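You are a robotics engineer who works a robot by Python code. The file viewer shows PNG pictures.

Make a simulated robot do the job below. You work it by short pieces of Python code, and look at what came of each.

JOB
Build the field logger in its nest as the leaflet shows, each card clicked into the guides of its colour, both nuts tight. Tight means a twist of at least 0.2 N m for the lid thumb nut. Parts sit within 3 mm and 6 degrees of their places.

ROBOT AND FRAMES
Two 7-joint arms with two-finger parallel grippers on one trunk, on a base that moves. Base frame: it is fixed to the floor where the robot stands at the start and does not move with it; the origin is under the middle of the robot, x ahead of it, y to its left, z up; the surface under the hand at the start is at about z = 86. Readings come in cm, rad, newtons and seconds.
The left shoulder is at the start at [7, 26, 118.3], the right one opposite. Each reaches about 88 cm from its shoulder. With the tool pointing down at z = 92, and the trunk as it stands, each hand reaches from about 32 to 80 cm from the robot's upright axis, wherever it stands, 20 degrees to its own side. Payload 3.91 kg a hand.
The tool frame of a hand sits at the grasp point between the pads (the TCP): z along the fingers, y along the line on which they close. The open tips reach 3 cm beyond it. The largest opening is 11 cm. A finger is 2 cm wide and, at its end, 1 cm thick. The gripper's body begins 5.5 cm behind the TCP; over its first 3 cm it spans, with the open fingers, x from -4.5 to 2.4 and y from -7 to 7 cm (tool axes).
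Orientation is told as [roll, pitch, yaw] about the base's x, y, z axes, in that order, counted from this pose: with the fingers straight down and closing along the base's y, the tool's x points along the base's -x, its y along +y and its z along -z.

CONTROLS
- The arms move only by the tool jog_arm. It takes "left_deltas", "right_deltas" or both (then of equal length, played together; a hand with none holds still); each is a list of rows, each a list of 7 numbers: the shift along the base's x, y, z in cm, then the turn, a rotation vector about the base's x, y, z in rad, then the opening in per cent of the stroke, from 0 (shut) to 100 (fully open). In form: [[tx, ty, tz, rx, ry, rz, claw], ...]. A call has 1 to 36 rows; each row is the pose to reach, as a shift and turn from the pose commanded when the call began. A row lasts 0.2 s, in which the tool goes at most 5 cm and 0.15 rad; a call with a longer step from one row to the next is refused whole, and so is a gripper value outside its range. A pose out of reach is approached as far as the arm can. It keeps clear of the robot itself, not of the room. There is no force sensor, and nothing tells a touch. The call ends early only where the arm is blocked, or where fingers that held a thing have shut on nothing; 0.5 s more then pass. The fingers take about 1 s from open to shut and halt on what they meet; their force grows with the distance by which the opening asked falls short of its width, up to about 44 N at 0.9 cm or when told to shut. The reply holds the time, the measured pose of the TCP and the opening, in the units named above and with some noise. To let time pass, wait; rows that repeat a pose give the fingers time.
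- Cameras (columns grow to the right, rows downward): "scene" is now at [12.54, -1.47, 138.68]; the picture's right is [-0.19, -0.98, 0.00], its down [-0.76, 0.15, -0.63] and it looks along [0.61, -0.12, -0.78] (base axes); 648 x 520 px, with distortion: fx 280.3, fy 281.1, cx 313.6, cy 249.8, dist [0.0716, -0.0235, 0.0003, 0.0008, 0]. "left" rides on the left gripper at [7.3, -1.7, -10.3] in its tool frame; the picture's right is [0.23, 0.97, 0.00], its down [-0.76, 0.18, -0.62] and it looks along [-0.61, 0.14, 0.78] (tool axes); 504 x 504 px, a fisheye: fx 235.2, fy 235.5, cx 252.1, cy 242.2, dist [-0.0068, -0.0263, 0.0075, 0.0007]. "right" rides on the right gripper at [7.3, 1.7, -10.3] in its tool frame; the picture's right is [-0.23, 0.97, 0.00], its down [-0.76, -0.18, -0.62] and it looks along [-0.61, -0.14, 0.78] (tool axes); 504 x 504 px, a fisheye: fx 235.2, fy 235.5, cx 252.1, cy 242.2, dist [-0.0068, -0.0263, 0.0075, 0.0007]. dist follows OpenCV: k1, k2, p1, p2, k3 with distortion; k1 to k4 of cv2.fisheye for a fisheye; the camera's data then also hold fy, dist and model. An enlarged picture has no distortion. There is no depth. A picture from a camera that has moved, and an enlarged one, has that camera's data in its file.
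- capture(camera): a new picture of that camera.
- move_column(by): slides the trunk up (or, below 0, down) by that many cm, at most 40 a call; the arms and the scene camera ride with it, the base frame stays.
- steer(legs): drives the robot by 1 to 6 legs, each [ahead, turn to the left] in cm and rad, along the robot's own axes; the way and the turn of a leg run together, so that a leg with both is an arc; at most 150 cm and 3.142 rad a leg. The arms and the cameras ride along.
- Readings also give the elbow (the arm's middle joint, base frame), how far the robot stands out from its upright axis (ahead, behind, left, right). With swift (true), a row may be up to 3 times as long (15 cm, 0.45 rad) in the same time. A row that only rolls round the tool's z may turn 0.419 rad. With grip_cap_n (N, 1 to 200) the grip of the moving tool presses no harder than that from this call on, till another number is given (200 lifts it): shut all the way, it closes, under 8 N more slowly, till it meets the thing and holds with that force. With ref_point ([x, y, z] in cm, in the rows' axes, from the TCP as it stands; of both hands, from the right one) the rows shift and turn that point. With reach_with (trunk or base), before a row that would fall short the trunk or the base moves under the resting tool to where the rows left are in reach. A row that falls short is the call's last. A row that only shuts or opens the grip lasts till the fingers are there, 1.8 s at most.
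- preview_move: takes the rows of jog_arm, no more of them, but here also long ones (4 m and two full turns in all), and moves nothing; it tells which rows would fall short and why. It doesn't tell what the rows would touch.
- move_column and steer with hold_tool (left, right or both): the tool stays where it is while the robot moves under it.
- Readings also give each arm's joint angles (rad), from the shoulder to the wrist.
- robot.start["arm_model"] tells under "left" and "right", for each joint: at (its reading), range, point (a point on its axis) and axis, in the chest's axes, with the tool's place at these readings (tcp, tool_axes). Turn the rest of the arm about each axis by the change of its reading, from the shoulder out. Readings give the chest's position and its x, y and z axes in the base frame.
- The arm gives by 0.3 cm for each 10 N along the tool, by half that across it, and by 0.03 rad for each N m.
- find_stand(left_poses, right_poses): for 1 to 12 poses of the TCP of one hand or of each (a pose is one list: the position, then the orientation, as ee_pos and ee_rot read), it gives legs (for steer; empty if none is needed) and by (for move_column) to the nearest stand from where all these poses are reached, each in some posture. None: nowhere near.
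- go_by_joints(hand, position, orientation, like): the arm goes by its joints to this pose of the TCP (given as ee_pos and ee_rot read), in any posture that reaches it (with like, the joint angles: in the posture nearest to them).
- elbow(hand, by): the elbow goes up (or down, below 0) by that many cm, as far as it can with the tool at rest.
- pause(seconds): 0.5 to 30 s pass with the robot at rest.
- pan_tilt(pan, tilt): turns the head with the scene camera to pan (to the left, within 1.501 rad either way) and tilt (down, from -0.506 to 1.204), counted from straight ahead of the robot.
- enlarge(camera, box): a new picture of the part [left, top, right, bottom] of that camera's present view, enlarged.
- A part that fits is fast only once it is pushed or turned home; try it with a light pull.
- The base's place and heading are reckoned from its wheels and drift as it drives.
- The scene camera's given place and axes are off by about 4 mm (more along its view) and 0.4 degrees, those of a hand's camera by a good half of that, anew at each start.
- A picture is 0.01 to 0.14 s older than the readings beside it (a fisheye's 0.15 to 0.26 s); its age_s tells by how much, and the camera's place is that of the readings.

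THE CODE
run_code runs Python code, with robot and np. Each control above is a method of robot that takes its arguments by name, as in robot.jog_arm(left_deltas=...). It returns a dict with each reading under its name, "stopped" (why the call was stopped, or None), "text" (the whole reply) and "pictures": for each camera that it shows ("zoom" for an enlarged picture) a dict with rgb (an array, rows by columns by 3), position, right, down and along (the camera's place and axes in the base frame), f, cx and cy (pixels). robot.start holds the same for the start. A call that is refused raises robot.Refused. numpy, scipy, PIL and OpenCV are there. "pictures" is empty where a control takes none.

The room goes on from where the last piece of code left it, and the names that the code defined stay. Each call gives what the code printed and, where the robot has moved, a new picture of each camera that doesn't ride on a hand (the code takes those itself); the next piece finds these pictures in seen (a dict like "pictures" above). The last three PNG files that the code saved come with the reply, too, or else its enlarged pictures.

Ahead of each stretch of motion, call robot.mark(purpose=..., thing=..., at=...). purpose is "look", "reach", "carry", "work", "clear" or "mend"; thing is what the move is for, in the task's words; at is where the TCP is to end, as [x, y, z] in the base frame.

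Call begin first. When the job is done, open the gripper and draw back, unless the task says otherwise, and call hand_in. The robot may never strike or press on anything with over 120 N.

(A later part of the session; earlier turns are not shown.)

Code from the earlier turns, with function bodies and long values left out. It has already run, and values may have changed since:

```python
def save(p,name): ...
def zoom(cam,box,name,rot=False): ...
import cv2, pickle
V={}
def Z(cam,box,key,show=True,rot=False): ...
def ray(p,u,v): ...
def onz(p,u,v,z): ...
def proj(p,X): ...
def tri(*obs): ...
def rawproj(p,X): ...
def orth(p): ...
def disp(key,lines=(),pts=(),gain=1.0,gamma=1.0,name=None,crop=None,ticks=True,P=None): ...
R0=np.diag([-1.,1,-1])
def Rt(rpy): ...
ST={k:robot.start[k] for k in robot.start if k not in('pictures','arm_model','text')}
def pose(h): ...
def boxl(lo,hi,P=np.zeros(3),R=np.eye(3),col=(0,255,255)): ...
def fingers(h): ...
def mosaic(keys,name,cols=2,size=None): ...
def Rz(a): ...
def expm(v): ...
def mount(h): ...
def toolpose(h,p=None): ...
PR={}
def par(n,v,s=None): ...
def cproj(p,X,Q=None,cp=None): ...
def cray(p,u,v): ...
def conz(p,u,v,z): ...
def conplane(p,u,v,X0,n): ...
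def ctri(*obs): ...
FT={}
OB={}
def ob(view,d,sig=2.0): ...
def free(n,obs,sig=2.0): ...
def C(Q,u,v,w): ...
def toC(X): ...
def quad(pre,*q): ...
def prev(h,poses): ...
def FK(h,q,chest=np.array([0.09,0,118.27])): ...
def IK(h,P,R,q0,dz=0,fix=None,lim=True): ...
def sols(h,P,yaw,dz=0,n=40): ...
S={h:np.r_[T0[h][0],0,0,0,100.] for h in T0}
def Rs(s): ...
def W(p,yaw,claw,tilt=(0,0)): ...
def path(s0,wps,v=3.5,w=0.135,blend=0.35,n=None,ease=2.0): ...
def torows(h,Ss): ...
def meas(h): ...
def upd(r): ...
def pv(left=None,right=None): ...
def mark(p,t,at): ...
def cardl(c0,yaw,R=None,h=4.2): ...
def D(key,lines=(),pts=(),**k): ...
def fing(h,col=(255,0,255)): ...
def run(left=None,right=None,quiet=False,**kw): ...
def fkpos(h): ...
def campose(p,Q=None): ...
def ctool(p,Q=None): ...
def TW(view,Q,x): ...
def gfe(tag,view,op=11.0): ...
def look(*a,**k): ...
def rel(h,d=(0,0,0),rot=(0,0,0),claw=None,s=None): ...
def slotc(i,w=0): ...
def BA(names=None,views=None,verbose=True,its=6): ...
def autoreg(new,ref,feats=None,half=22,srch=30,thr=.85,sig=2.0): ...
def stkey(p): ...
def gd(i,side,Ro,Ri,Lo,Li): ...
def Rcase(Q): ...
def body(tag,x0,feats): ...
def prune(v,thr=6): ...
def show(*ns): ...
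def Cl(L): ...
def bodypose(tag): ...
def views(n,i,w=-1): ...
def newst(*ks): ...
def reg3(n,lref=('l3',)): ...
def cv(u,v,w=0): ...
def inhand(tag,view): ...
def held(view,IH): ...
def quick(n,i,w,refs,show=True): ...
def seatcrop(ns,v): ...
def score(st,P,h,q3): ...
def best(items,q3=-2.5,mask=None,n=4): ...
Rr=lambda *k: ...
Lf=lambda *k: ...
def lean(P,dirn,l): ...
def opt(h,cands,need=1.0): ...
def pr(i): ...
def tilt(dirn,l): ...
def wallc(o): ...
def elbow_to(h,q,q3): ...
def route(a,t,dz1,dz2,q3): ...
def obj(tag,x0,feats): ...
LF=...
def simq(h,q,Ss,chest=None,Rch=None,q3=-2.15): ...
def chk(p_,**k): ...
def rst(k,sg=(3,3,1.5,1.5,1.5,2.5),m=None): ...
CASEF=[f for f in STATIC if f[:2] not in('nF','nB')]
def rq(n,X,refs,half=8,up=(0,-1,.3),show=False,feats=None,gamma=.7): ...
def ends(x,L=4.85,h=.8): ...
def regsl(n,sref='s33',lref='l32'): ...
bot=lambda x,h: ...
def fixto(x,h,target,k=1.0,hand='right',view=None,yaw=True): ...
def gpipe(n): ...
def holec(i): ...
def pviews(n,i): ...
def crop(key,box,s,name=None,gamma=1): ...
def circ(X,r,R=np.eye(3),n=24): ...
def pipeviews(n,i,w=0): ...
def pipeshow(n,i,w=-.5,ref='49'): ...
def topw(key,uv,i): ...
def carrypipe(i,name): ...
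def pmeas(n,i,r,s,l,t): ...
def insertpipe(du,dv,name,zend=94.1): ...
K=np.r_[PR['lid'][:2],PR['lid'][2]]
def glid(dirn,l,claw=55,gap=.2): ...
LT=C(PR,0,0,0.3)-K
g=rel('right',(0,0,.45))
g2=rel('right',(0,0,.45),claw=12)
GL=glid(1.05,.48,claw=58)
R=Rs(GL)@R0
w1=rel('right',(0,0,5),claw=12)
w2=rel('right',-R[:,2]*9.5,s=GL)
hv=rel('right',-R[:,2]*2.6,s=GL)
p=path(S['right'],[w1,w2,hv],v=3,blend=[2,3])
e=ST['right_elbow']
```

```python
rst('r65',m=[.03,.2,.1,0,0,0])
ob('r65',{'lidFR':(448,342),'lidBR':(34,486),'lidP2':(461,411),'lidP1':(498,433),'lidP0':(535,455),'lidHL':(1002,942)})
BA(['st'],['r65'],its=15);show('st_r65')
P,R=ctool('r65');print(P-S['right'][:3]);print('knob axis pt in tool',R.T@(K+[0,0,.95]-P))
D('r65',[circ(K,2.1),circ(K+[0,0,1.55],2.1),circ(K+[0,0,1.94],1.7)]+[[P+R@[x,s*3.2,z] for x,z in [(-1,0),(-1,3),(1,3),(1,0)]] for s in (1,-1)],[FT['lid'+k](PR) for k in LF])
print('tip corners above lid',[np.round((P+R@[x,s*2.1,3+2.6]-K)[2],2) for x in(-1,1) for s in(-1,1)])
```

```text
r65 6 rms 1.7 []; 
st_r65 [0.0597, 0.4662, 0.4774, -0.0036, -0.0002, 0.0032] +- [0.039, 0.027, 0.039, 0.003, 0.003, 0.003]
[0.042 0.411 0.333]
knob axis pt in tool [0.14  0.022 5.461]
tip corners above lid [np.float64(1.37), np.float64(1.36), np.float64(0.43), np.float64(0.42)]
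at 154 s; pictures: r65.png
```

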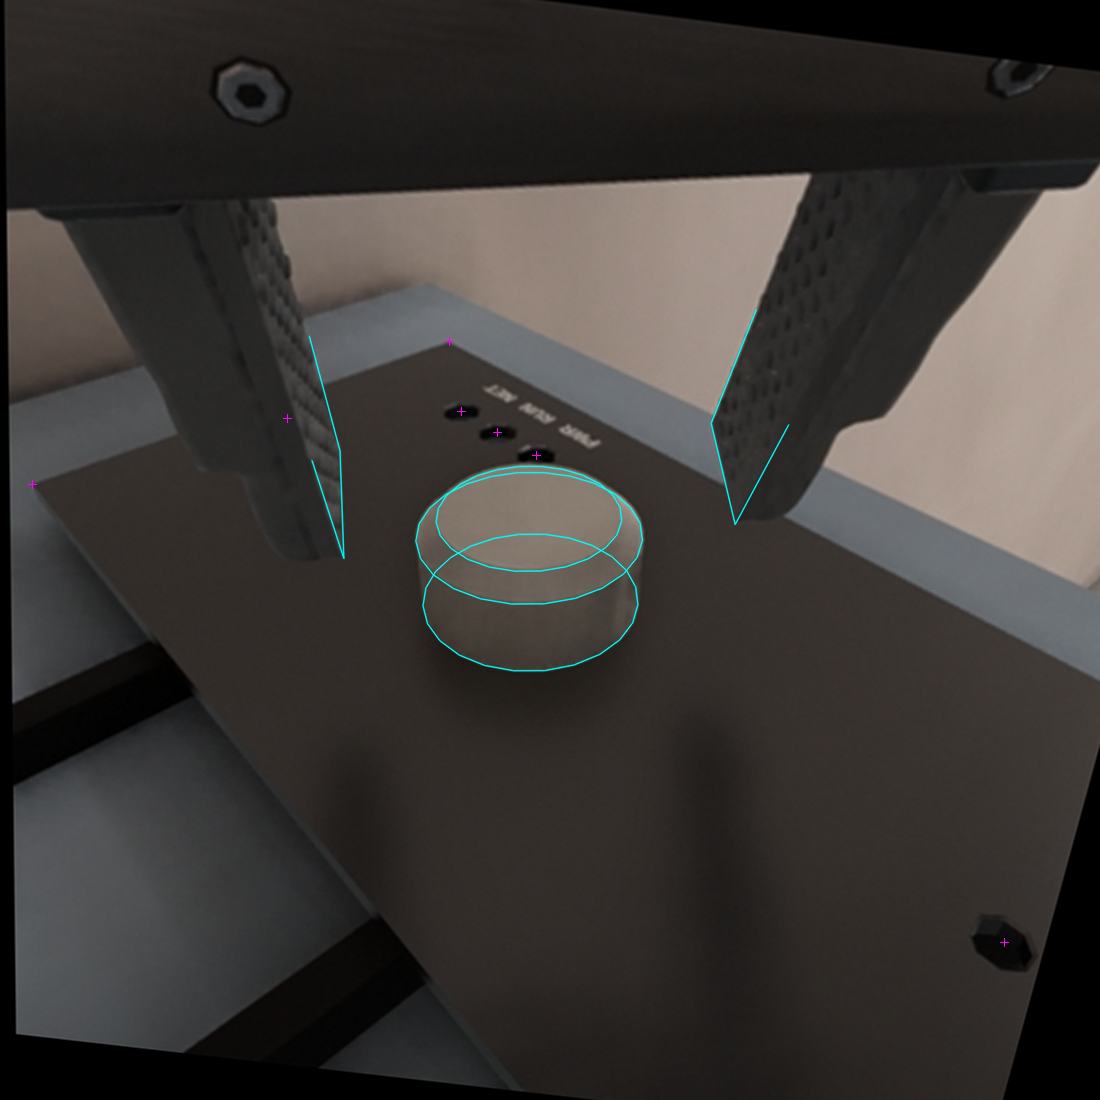

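```python
d=K+[0,0,.42]-(P+R@[.5,0,3]);print(d)
g=rel('right',d,claw=52)
p=path(S['right'],[g],v=1.2,ease=1)
run(right=list(p)+[g],quiet=True)
run(right=[rel('right',claw=0)]*2,grip_cap_n=200)
look('right',K+[0,0,1],10,'r66',up=(0,0,1),N=1100,gamma=.7);
```

```text
[-0.711 -1.292 -2.533]
right t=156.0 n 2 at [ 46.807 -34.013  90.694  -0.421   0.241  -2.089] err [ 0.107  0.084  0.108 -0.005  0.003  0.003] rd [46.65, -34.0, 90.78] fk [ 46.789 -34.029  90.791] open 4.07 
   q [1.295, 0.867, -2.306, 1.909, -1.196, -0.314, -1.211] elb [54.68, -39.45, 131.11] out [50.0, 28.4, 44.3, 61.6] chest [7.94, 1.35, 140.29]
at 156 s; pictures: scene, r66.png
```

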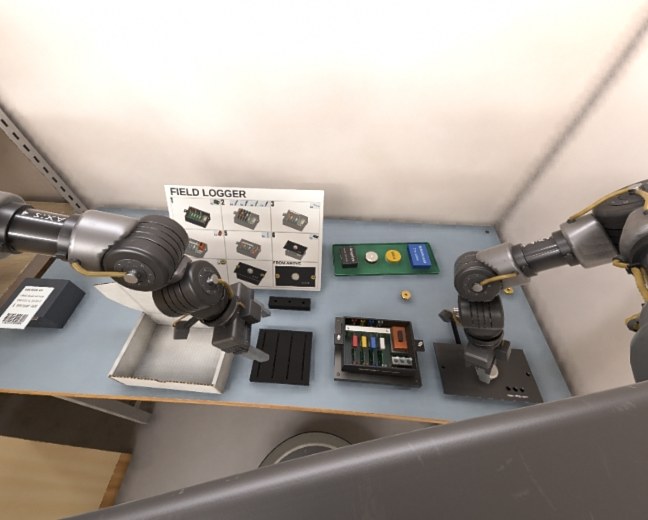

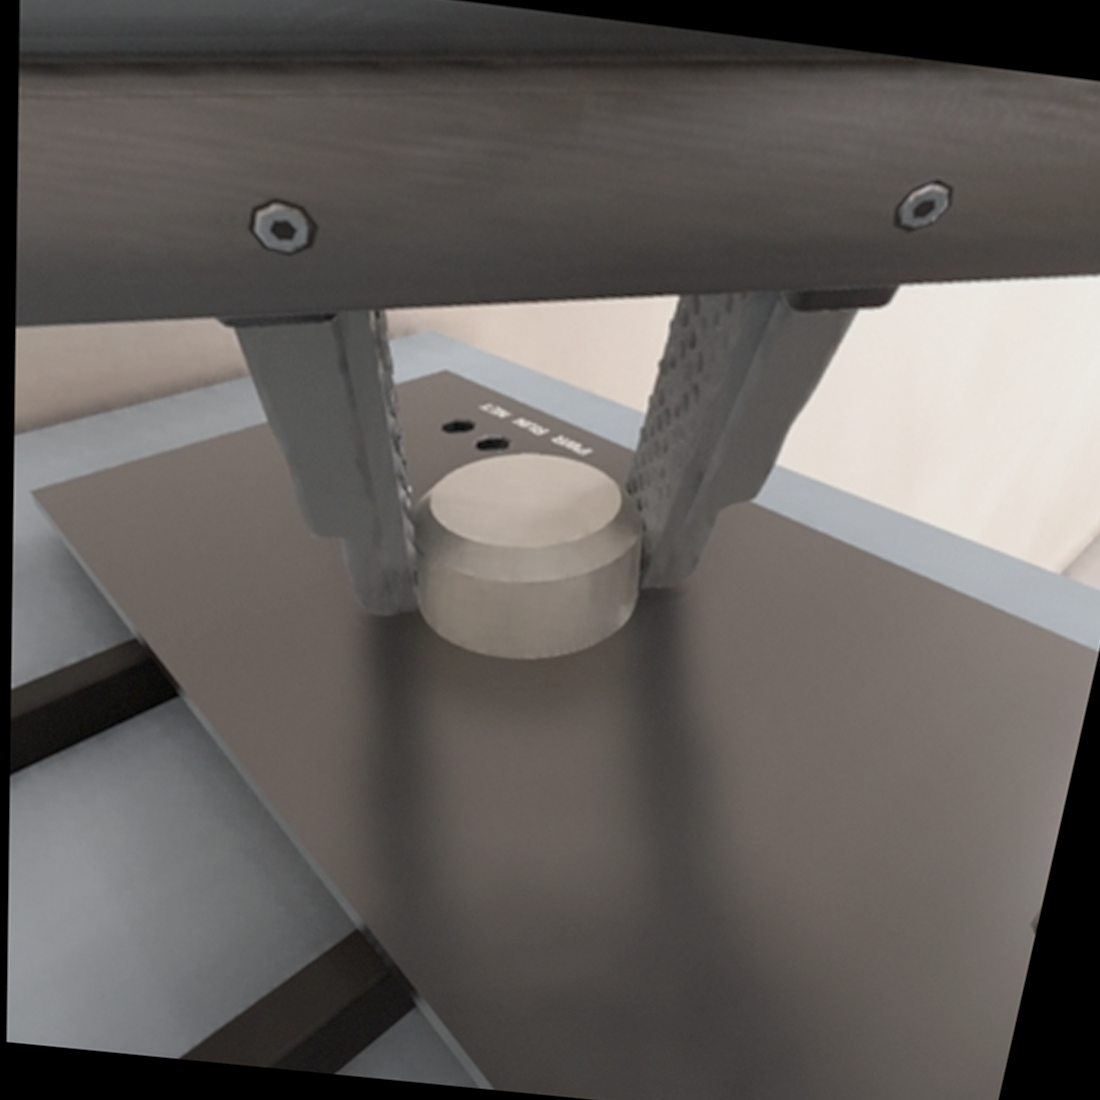

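```python
G0=S['right'].copy()
e=rel('right',C(PR,0,0,2.75)-K)
p=path(G0,[rel('right',(0,1.0,8.8)),rel('right',(0,0,.8),s=e),e],v=2.6,blend=[1.5,.8]);print(np.round(p[:,:3]-G0[:3],1).tolist())
if chk(p)>3:
    mark('carry','lid',e[:3]-[0,0,2.4]);run(right=list(p)+[e])
    Xl=C(PR,0,0,2.75)
    look('right',Xl+[0,0,1],10,'r67',up=(0,0,1),N=1100,gamma=.7)
    look('scene',C(PR,0,-1,0),13,'s67',up=(1,0,0),N=1300,gamma=.7)
    look('left',C(PR,0,2,0),10,'l67',up=(0,0,1),N=1200,gamma=.7);
```

```text
[[0.0, 0.1, 0.6], [0.0, 0.3, 2.4], [0.0, 0.6, 4.8], [0.0, 0.8, 7.3], [0.1, 2.4, 8.8], [0.2, 4.8, 8.8], [0.3, 7.3, 8.8], [0.5, 9.7, 8.8], [0.6, 12.1, 8.7], [0.7, 14.6, 8.7], [0.9, 17.0, 8.7], [1.0, 19.4, 8.7], [1.1, 21.9, 8.7], [1.2, 24.3, 8.7], [1.3, 26.1, 8.5], [1.3, 26.1, 7.9]]
n 16 wall 3.3 q [ 1.4   0.29 -2.02  1.86 -1.46  0.06 -0.72] q2min 0.29 q4 1.86..2.17 q5min -1.47 err 0.026
right t=160.3 n 17 at [48.087 -8.004 98.329 -0.419  0.239 -2.087] err [ 0.046 -0.03  -0.133 -0.003  0.     0.005] rd [48.09, -8.01, 98.46] fk [48.096 -8.039 98.468] open 4.07 
   q [1.531, 0.215, -2.244, 1.887, -1.229, 0.141, -0.684] elb [59.97, -15.08, 136.81] out [50.9, 28.4, 44.2, 38.8] chest [7.87, 1.27, 140.25]
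at 160 s; pictures: scene, r67.png, s67.png, l67.png
```

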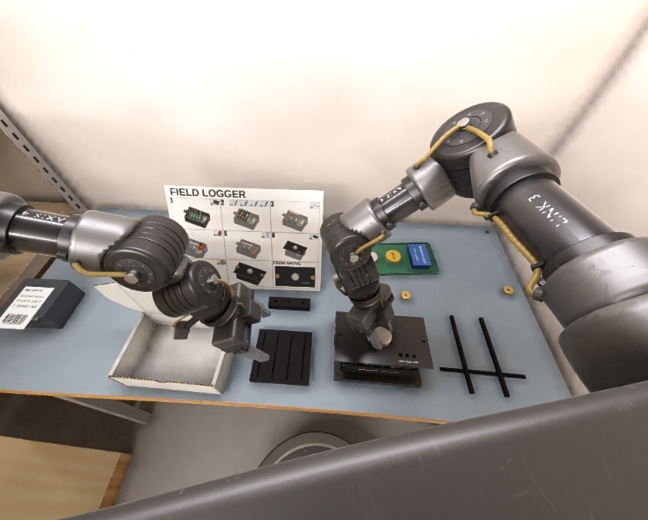

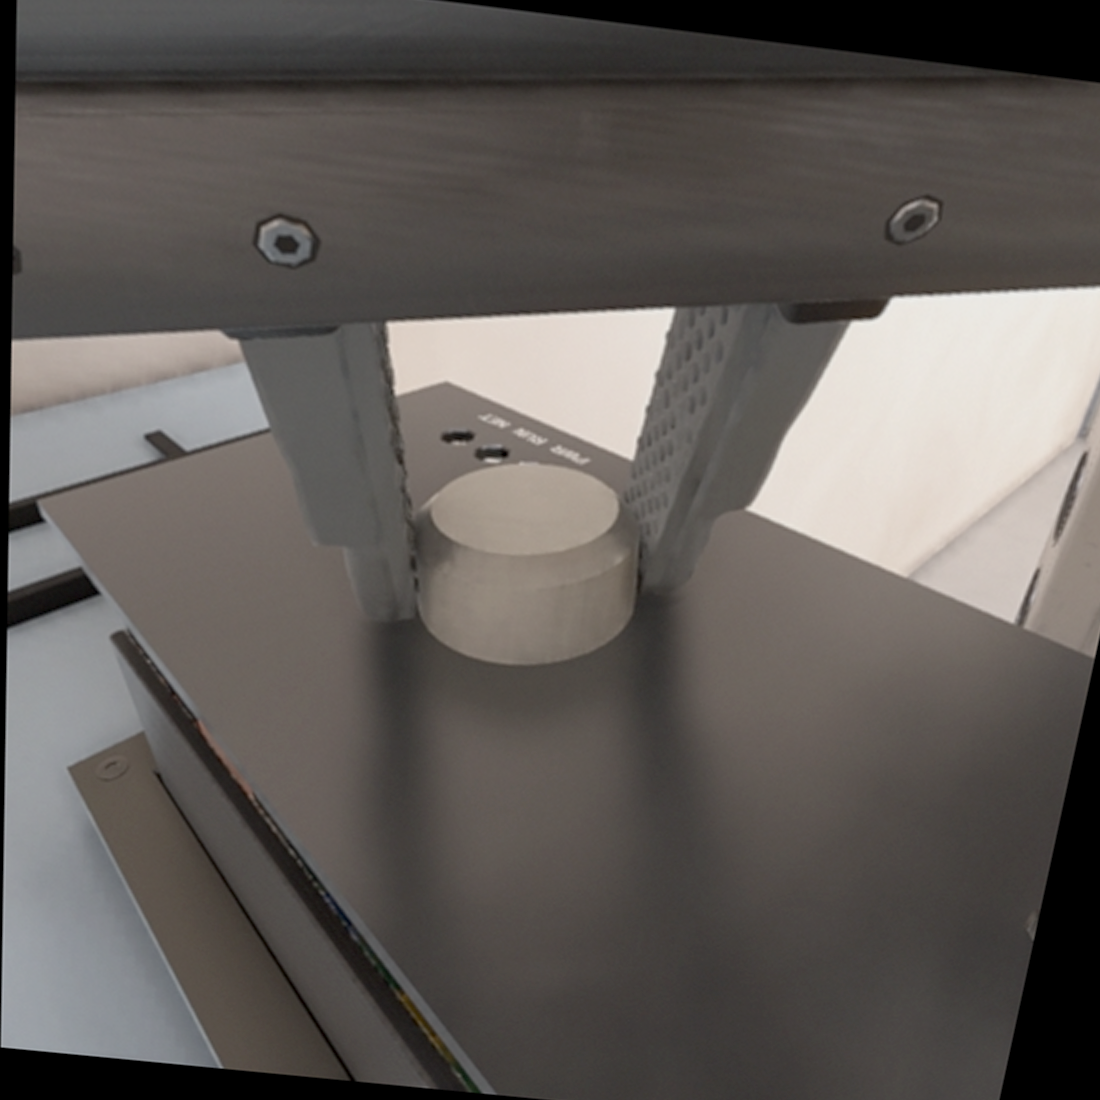

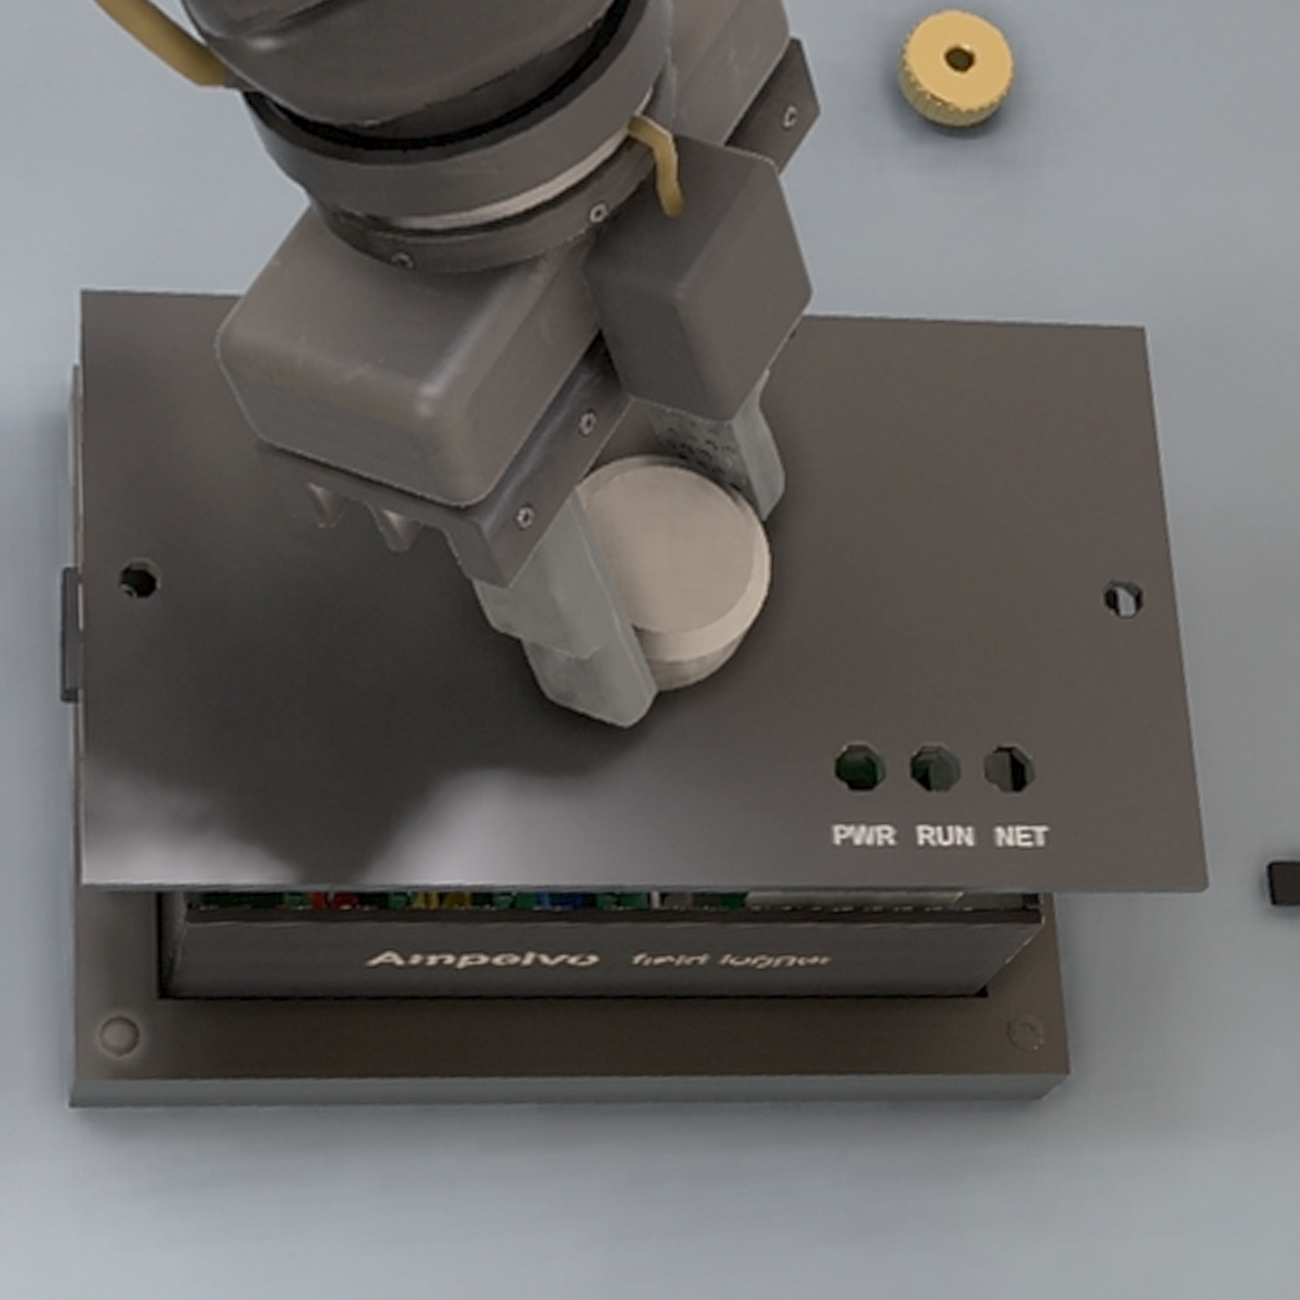

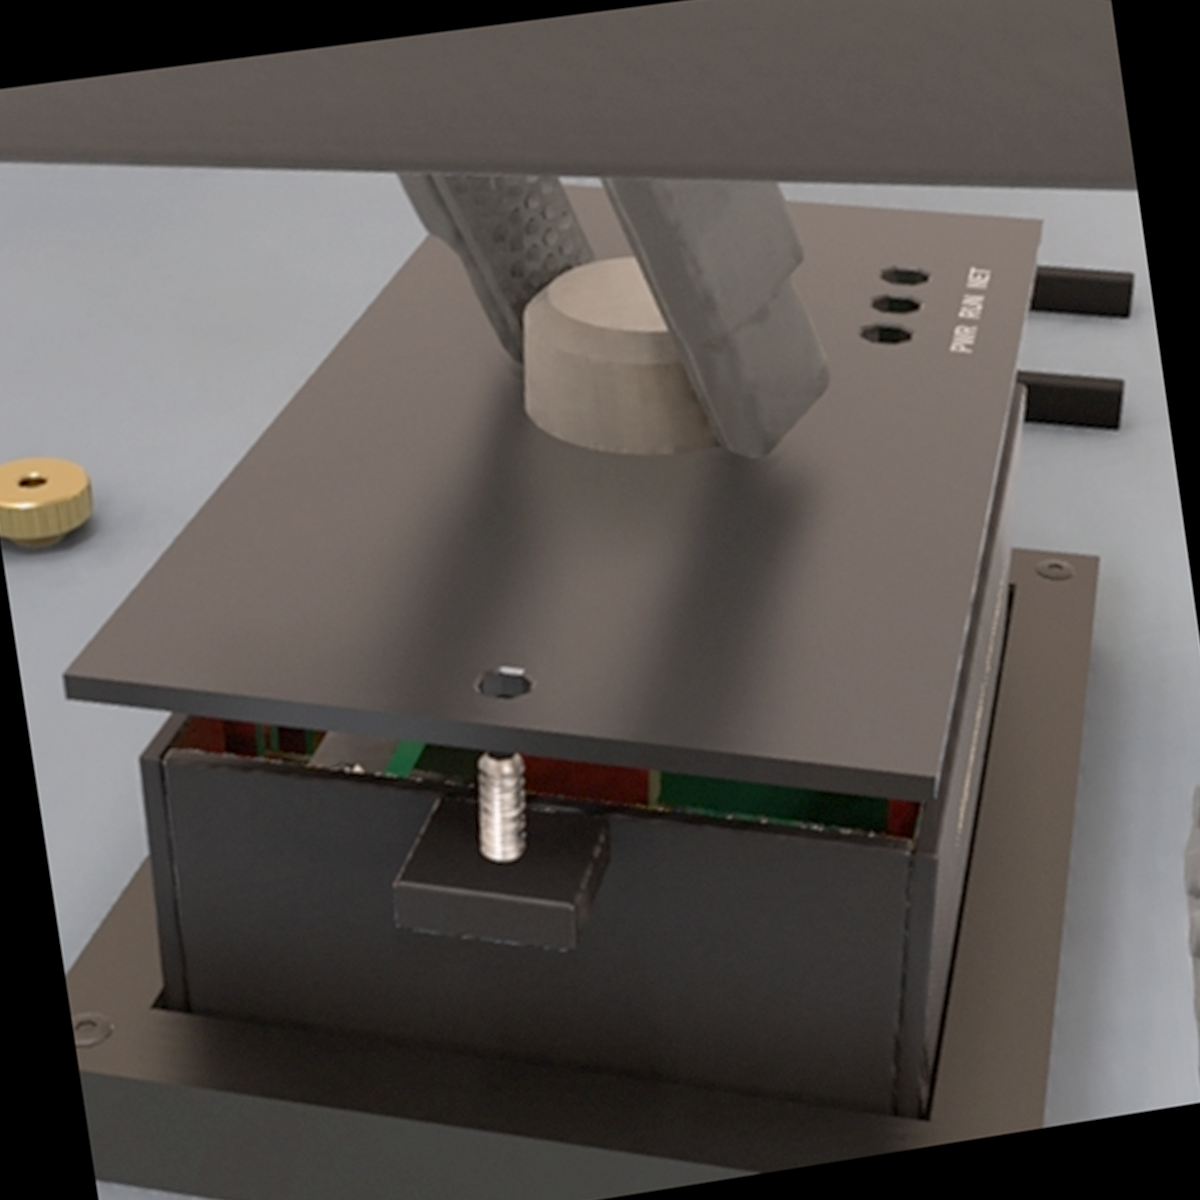

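```python
rst('s65',m=PR['st_s49']);autoreg('s65','s41',CASEF);autoreg('s65','s49',CASEF);prune('s65');ob('s65',{'studL':(78,483),'studR':(1063,496)});BA(['st'],['s65'],its=15)
def pseudo(ref,pts,tag):
    ns=[]
    for i,(u,v,z) in enumerate(pts):
        X=conz(V[ref],u,v,z);n='%s%d'%(tag,i);FT[n]=lambda Q,X=X:X;ob(ref,{n:(u,v)});ns.append(n)
    return ns
PS=pseudo('s65',[(77,923,87.5),(990,915,87.5),(345,845,90.5),(450,845,90.5),(545,845,90.5),(770,845,90.5),(115,885,87.5),(950,880,87.5),(1035,958,87.5)],'ps')
PL=pseudo('l49',[(1009,568,87.5),(1056,554,87.5),(307,910,92.7),(500,972,92),(420,875,92.7),(866,872,92.7),(560,1040,88)][:6],'pl')
def regps(s=None,l=None,half=24):
    o=[]
    if s:rst(s,m=PR['st_s65']);autoreg(s,'s65',PS,half=half,thr=.7);o.append(s)
    if l:rst(l,m=PR['st_l49']);autoreg(l,'l49',PL+['cFL','cBL'],half=half,thr=.7);o.append(l)
    BA(['st'],o,its=15);return o
regps('s67','l67')
body('t67',[0,0,2.75,0,0,0],LF)
ob('s67',{'t67BL':(82,290),'t67BR':(1144,327),'t67FR':(1208,887),'t67FL':(83,883),'t67HL':(140.5,579),'t67HR':(1123.5,598),'t67P0':(860,767),'t67P1':(935,768),'t67P2':(1009,768)})
ob('l67',{'t67BL':(65,675),'t67FL':(936,777),'t67FR':(1042,221),'t67HL':(504,683),'t67P0':(886,334),'t67P1':(896,304),'t67P2':(905,276)})
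BA(['st','t67'],['s67','l67'],its=15);show('t67')
for k in ['HL','HR','P0','P2']:print(k,toC(FT['t67'+k](PR)))
print([ (n,toC(FT[n](PR))) for n in ['studL','studR']])
for uv in [(782,687),(854,689),(929,688)]:print(toC(conz(V['s65'],*uv,PR['case'][2]+.42)))
```

```text
auto s65 13 / 19
auto s65 11 / 15
s65 13 rms 1.4 []; 
auto s67 7 / 9
auto l67 4 / 7
s67 7 rms 0.4 []; l67 4 rms 1.5 []; 
s67 16 rms 0.7 []; l67 11 rms 1.8 []; 
t67 [0.0379, -0.2749, 2.5844, 0.003, 0.0044, 0.001] +- [0.02, 0.028, 0.04, 0.003, 0.004, 0.002]
HL [0.028 9.415 2.614]
HR [ 0.048 -9.965  2.555]
P0 [-3.547 -4.272  2.588]
P2 [-3.544 -7.279  2.579]
[('studL', array([-0.  ,  9.69,  1.64])), ('studR', array([ 0.  , -9.69,  1.64]))]
[-3.591 -3.999  0.42 ]
[-3.626 -5.448  0.42 ]
[-3.598 -6.974  0.42 ]
at 160 s; pictures: none, as the robot has not moved
```

```python
g=rel('right',cv(-.03,.26,-.42),(-.002,-.003,0));run(right=[g,g])
def lidmeas(n,w):
    s,l,t='s%d'%n,'l%d'%n,'t%d'%n
    look('scene',C(PR,0,-1,0),13,s,up=(1,0,0),N=1300,gamma=.7);look('left',C(PR,0,2,0),10,l,up=(0,0,1),N=1200,gamma=.7)
    regps(s,l);body(t,[0,0,w,0,0,0],LF)
    for k,ref in((s,'s67'),(l,'l67')):
        ga=cv2.cvtColor(V[k]['rgb'],cv2.COLOR_RGB2GRAY).astype(np.float32)**.6;gb=cv2.cvtColor(V[ref]['rgb'],cv2.COLOR_RGB2GRAY).astype(np.float32)**.6
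        for f in LF:
            if (ref,'t67'+f) not in OB:continue
            uv=OB[(ref,'t67'+f)][0];q=cproj(V[k],FT[t+f](PR));c=np.round(q).astype(int);h=30 if f[0] in'HP' else 14;m=h+30
            if (c<m).any() or (c>=ga.shape[0]-m).any():continue
            T=cv2.getRectSubPix(gb,(2*h+1,2*h+1),tuple(map(float,uv)))
            M=cv2.matchTemplate(ga[c[1]-m:c[1]+m+1,c[0]-m:c[0]+m+1],T,cv2.TM_CCOEFF_NORMED);j,i=np.unravel_index(M.argmax(),M.shape)
            if M[j,i]>.7:ob(k,{t+f:c+[i,j]-30},2 if f[0] in 'BF' else 3)
    BA(['st',t],[s,l],its=15);show(t)
    for k in ['HL','HR']:print(k,toC(FT[t+k](PR)))
lidmeas(68,2.2)
```

```text
right t=160.9 n 2 at [48.15  -7.701 97.816 -0.42   0.24  -2.088] err [ 0.156  0.015 -0.226 -0.002  0.005  0.004] rd [48.14, -7.6, 97.94] fk [48.002 -7.644 97.918] open 4.07 
   q [1.518, 0.202, -2.246, 1.866, -1.227, 0.141, -0.689] elb [59.85, -14.11, 136.47] out [50.9, 28.4, 44.2, 38.3] chest [7.87, 1.31, 140.25]
auto s68 7 / 9
auto l68 3 / 7
s68 7 rms 0.7 []; l68 3 rms 1.1 []; 
s68 13 rms 1.4 []; l68 10 rms 2.6 [('t68BL', [-5.9, 0.6])]; 
t68 [-0.0073, 0.1425, 2.3226, 0.0049, 0.0085, 0.0004] +- [0.025, 0.035, 0.048, 0.003, 0.004, 0.002]
HL [-0.011  9.833  2.37 ]
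HR [-0.004 -9.548  2.275]
at 161 s; pictures: scene, s68.png, l68.png
```

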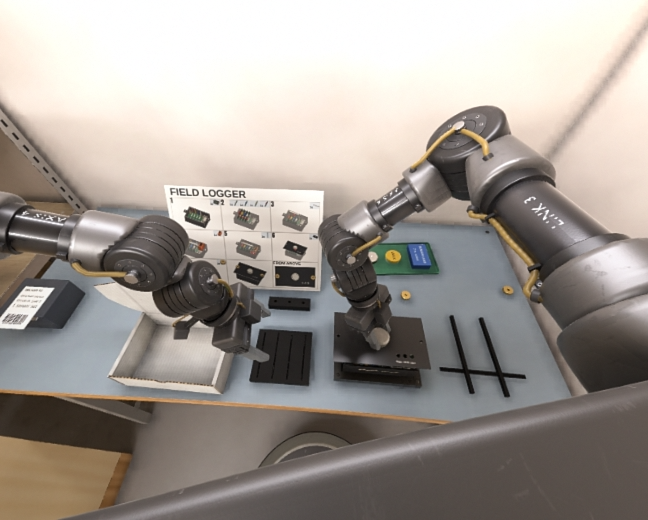

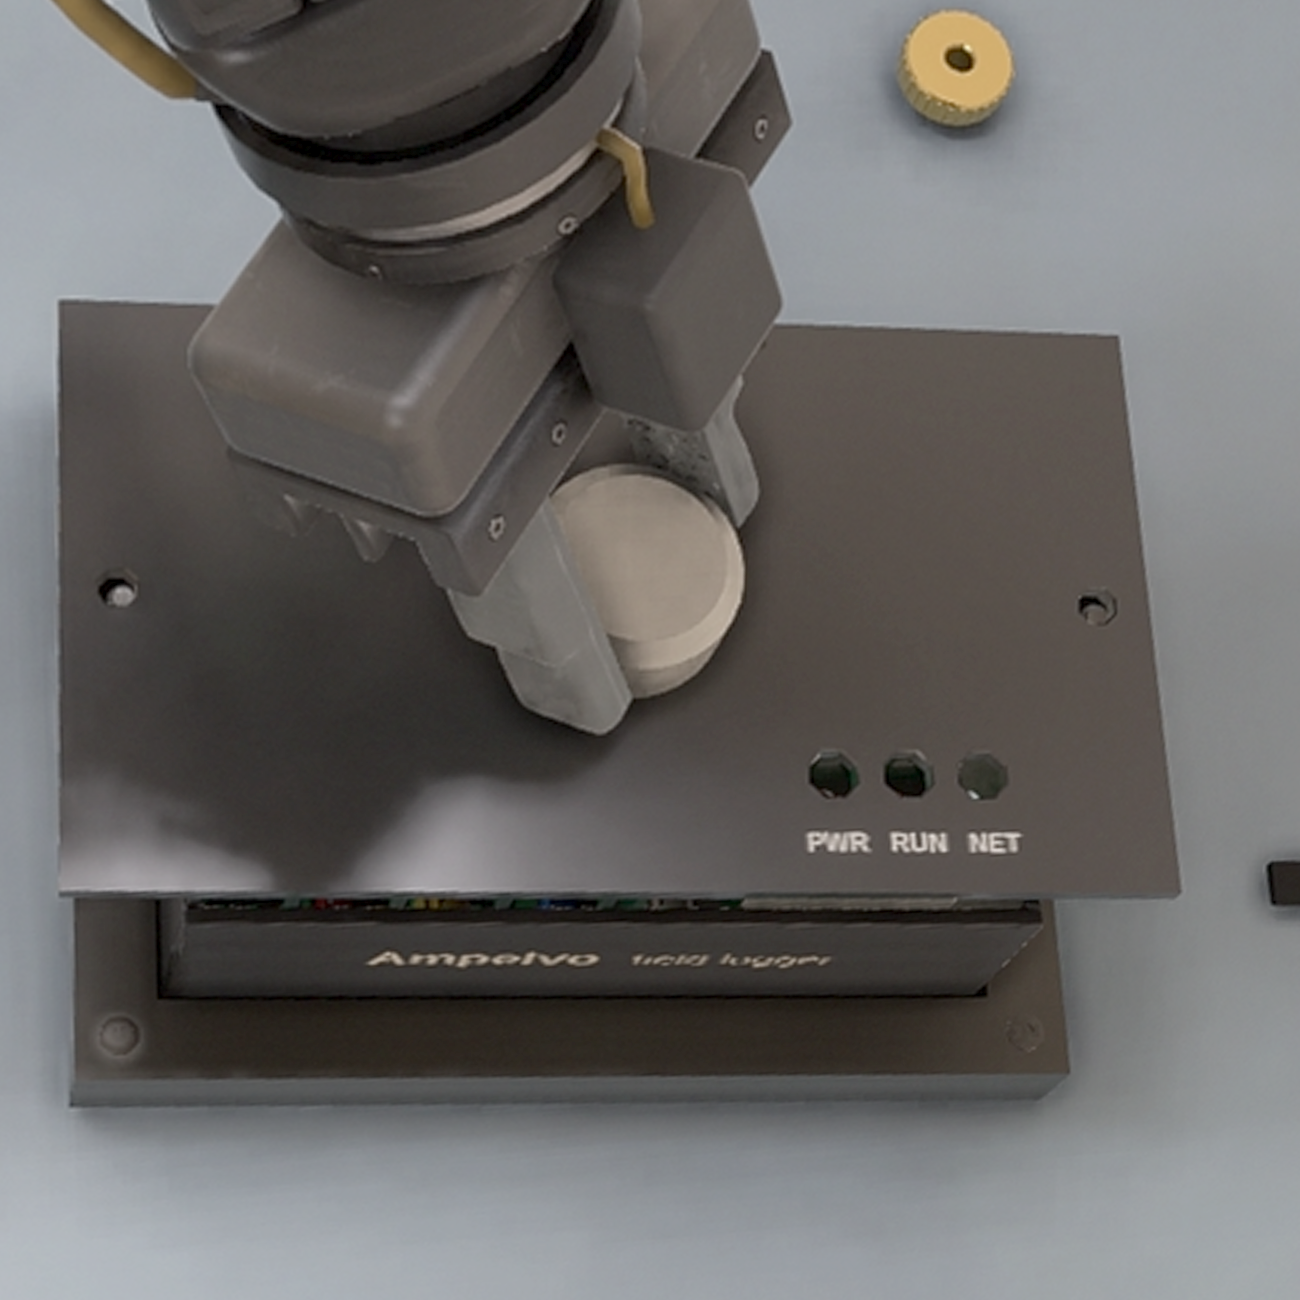

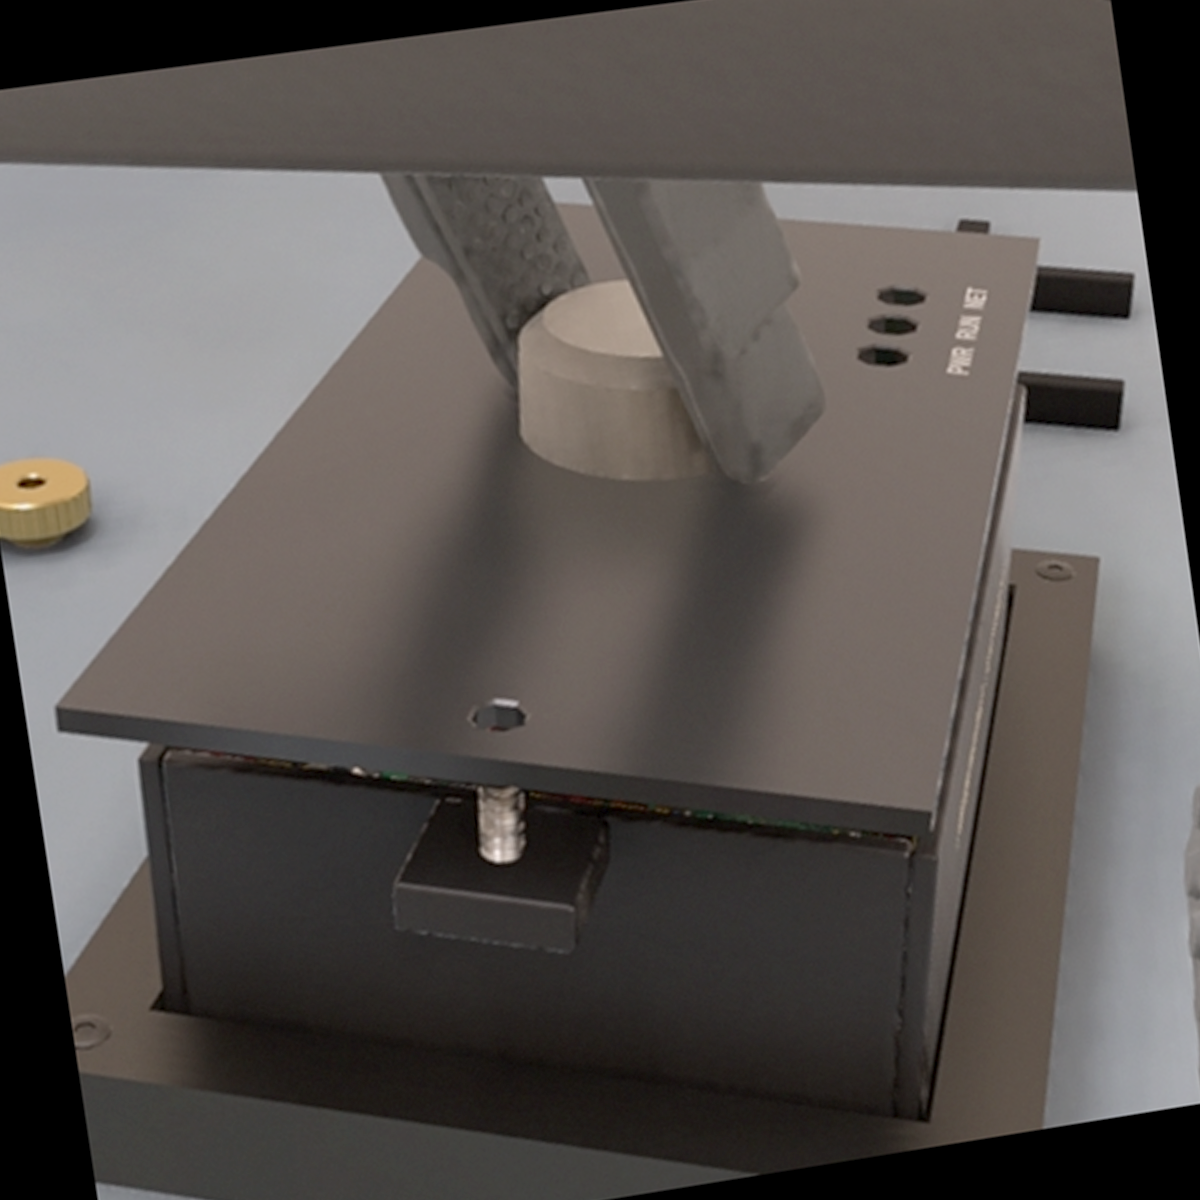

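```python
ob('s68',{'t68'+k:v for k,v in dict(BL=(59,299),BR=(1118,336),FR=(1181,892),FL=(59,889),HL=(118.5,587),HR=(1097.5,606),P0=(834,774),P1=(909,774),P2=(983,775)).items()})
ob('l68',{'t68'+k:v for k,v in dict(BL=(56,708),FL=(931,812),FR=(1039,239),HL=(498,715),P0=(883,356),P1=(892,325),P2=(901,296)).items()})
BA(['st','t68'],['s68','l68'],its=15);show('t68')
print(cproj(V['s68'],FT['studL'](PR)),cproj(V['s68'],FT['studR'](PR)))
D('s68',[circ(FT['studL'](PR),.22),circ(FT['t68HL'](PR),.42)],crop=(70,540,170,640),name='a');D('s68',[circ(FT['studR'](PR),.22),circ(FT['t68HR'](PR),.42)],crop=(1050,555,1150,655),name='b')
```

```text
s68 16 rms 1.2 []; l68 10 rms 2.6 [('t68BL', [-5.5, 0.1]), ('t68FL', [4.5, -0.3])]; 
t68 [-0.0088, 0.1539, 2.3309, 0.0046, 0.0069, 0.0003] +- [0.021, 0.029, 0.041, 0.003, 0.004, 0.002]
[122.732 599.805] [1095.385  617.341]
at 161 s; pictures: a.png, b.png
```

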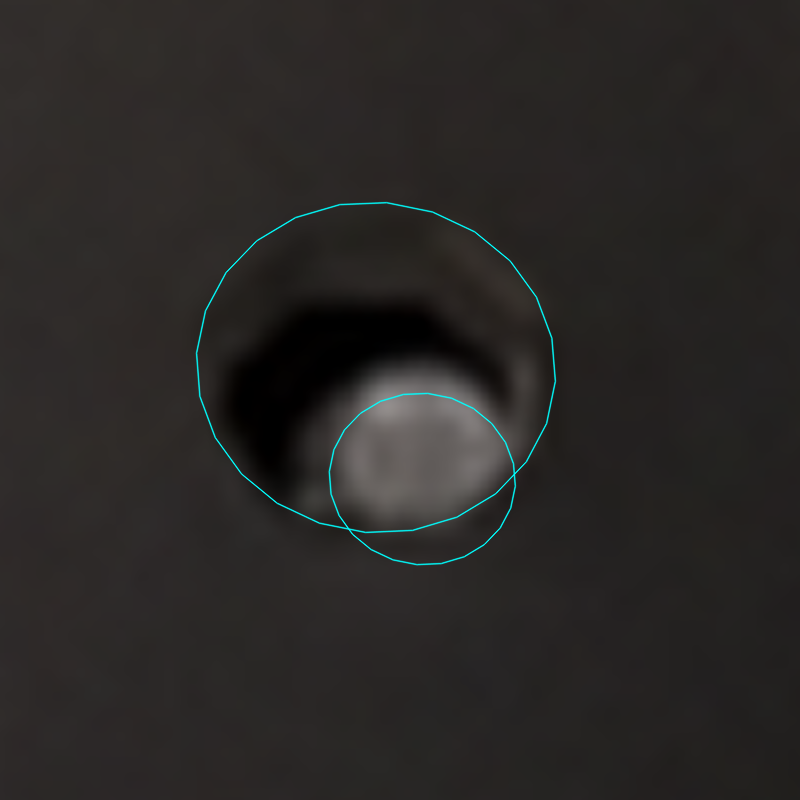

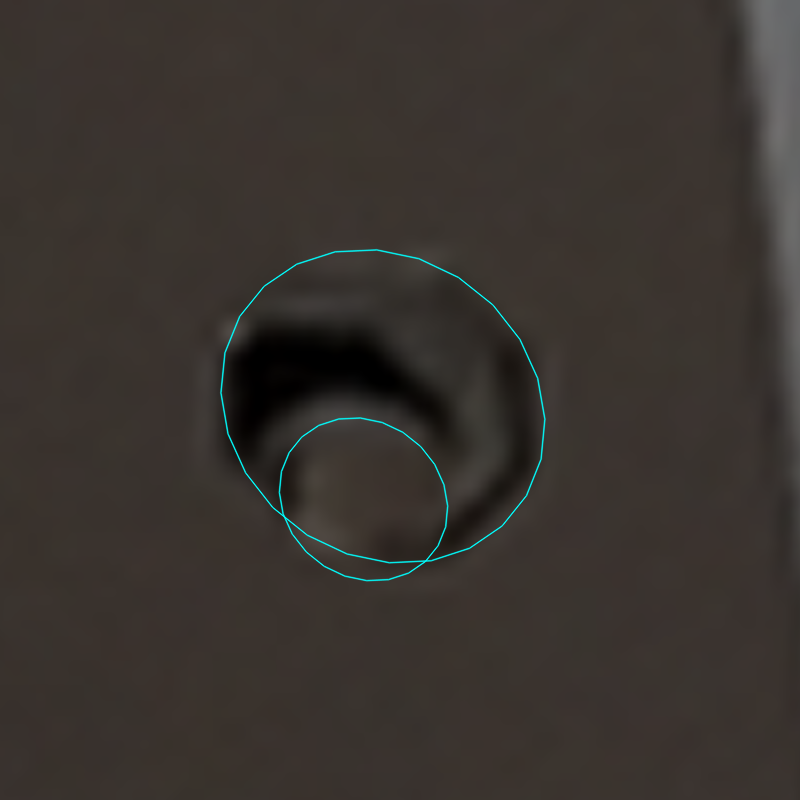

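```python
rows=[rel('right',cv(0,-.13,z)) for z in (-.1,-.3,-.6,-.95,-1.3,-1.3)]
run(right=rows);lidmeas(69,1.0)
```

```text
right t=162.3 n 6 at [48.141 -7.718 96.62  -0.42   0.24  -2.088] err [ 0.138  0.128 -0.123 -0.001  0.004  0.003] rd [48.06, -7.79, 96.5] fk [47.98  -7.672 96.638] open 4.07 
   q [1.492, 0.197, -2.257, 1.836, -1.216, 0.124, -0.705] elb [59.34, -14.28, 135.52] out [50.8, 28.4, 44.2, 38.1] chest [7.86, 1.29, 140.24]
auto s69 7 / 9
auto l69 1 / 7
s69 7 rms 0.8 []; l69 1 rms 0.2 []; 
s69 11 rms 0.9 []; l69 6 rms 1.6 []; 
t69 [-0.0119, 0.0392, 0.8579, 0.0043, 0.0076, 0.0006] +- [0.028, 0.033, 0.055, 0.003, 0.004, 0.002]
HL [-0.018  9.729  0.899]
HR [-0.006 -9.651  0.816]
at 162 s; pictures: scene, s69.png, l69.png
```

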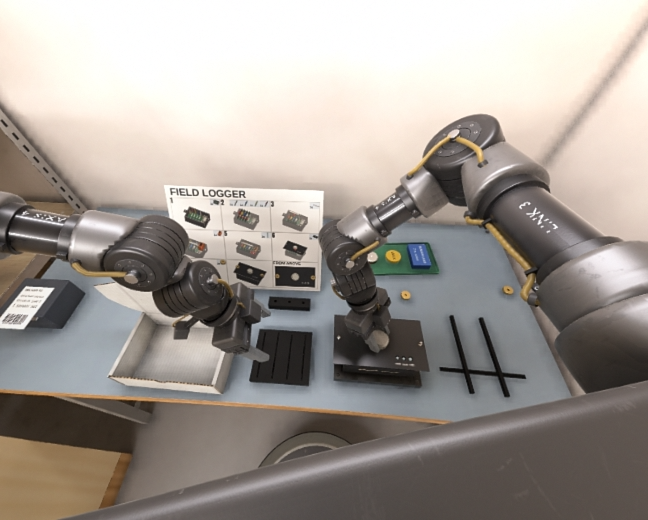

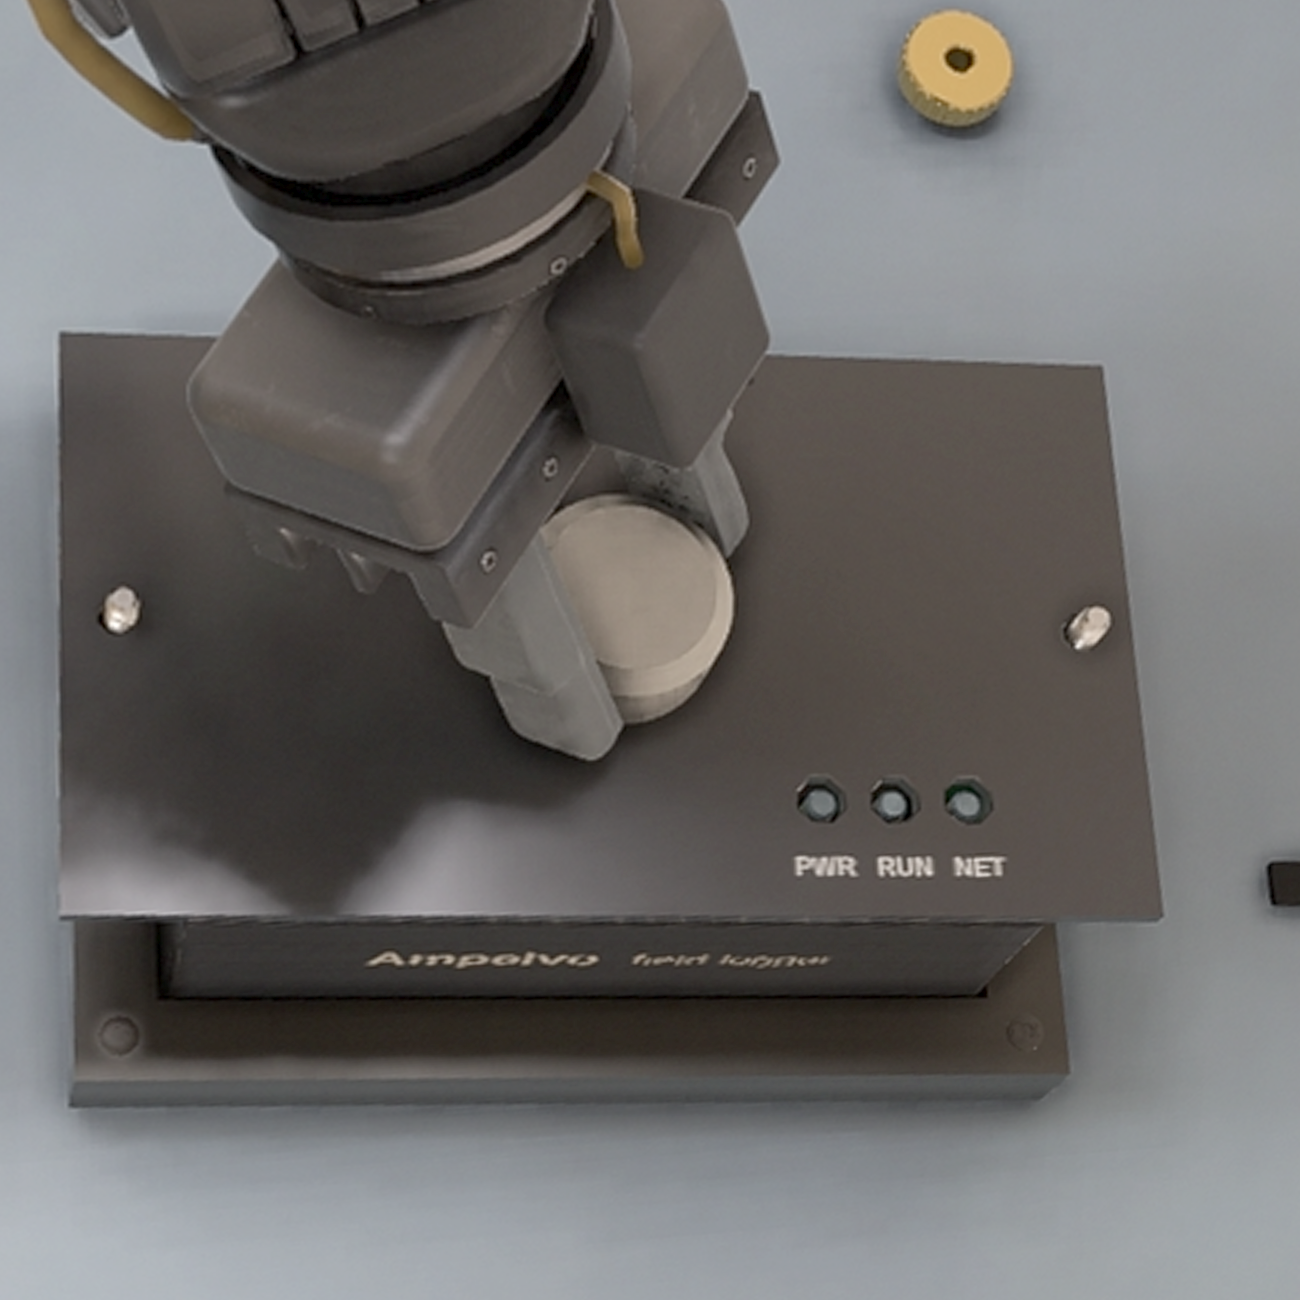

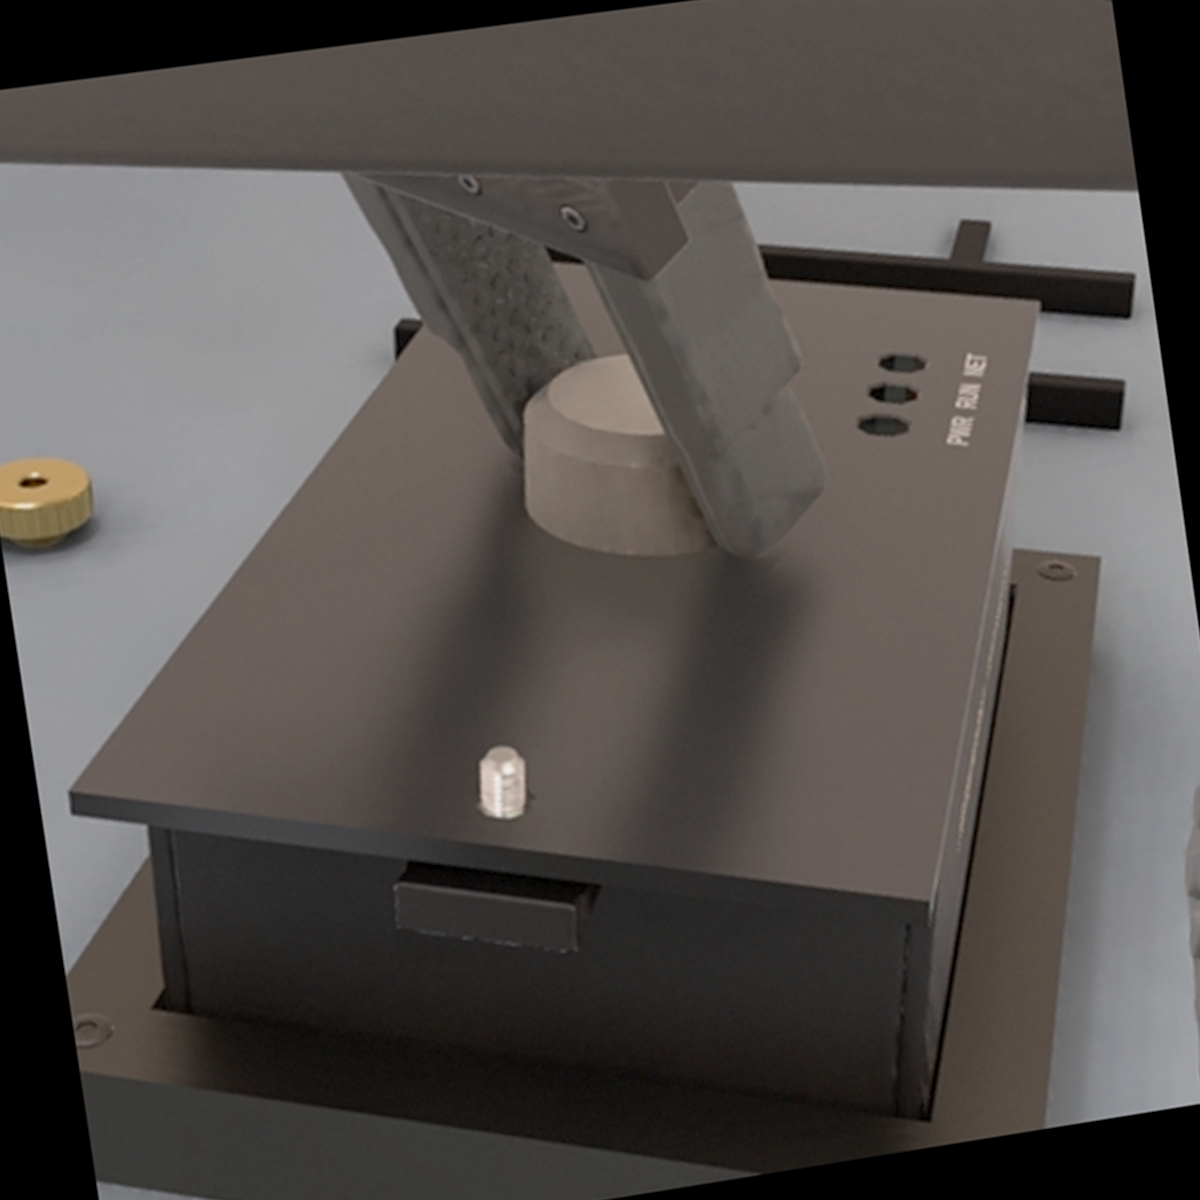

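```python
rows=[rel('right',cv(0,-.03,z)) for z in (-.3,-.6,-.9,-.9)]
run(right=rows);lidmeas(70,.33)
```

```text
right t=163.2 n 4 at [48.151 -7.765 96.319 -0.42   0.242 -2.089] err [ 0.146  0.111  0.477 -0.001  0.007  0.003] rd [48.12, -7.84, 96.35] fk [48.1   -7.698 96.291] open 4.08 
   q [1.484, 0.197, -2.26, 1.82, -1.215, 0.122, -0.716] elb [59.51, -14.34, 135.15] out [50.7, 28.4, 44.3, 38.0] chest [7.75, 1.33, 140.25]
auto s70 7 / 9
auto l70 2 / 7
s70 7 rms 0.8 []; l70 2 rms 6.1 [('pl3', [-0.2, -5.4]), ('pl4', [0.2, 6.7])]; 
s70 11 rms 0.9 []; l70 4 rms 4.6 [('pl3', [0.2, -5.7]), ('pl4', [0.9, 6.8])]; 
t70 [0.0638, 0.0162, 0.3359, -0.0026, 0.0061, 0.0001] +- [0.031, 0.036, 0.076, 0.005, 0.005, 0.003]
HL [0.063 9.706 0.311]
HR [ 0.064 -9.674  0.361]
at 163 s; pictures: scene, s70.png, l70.png
```

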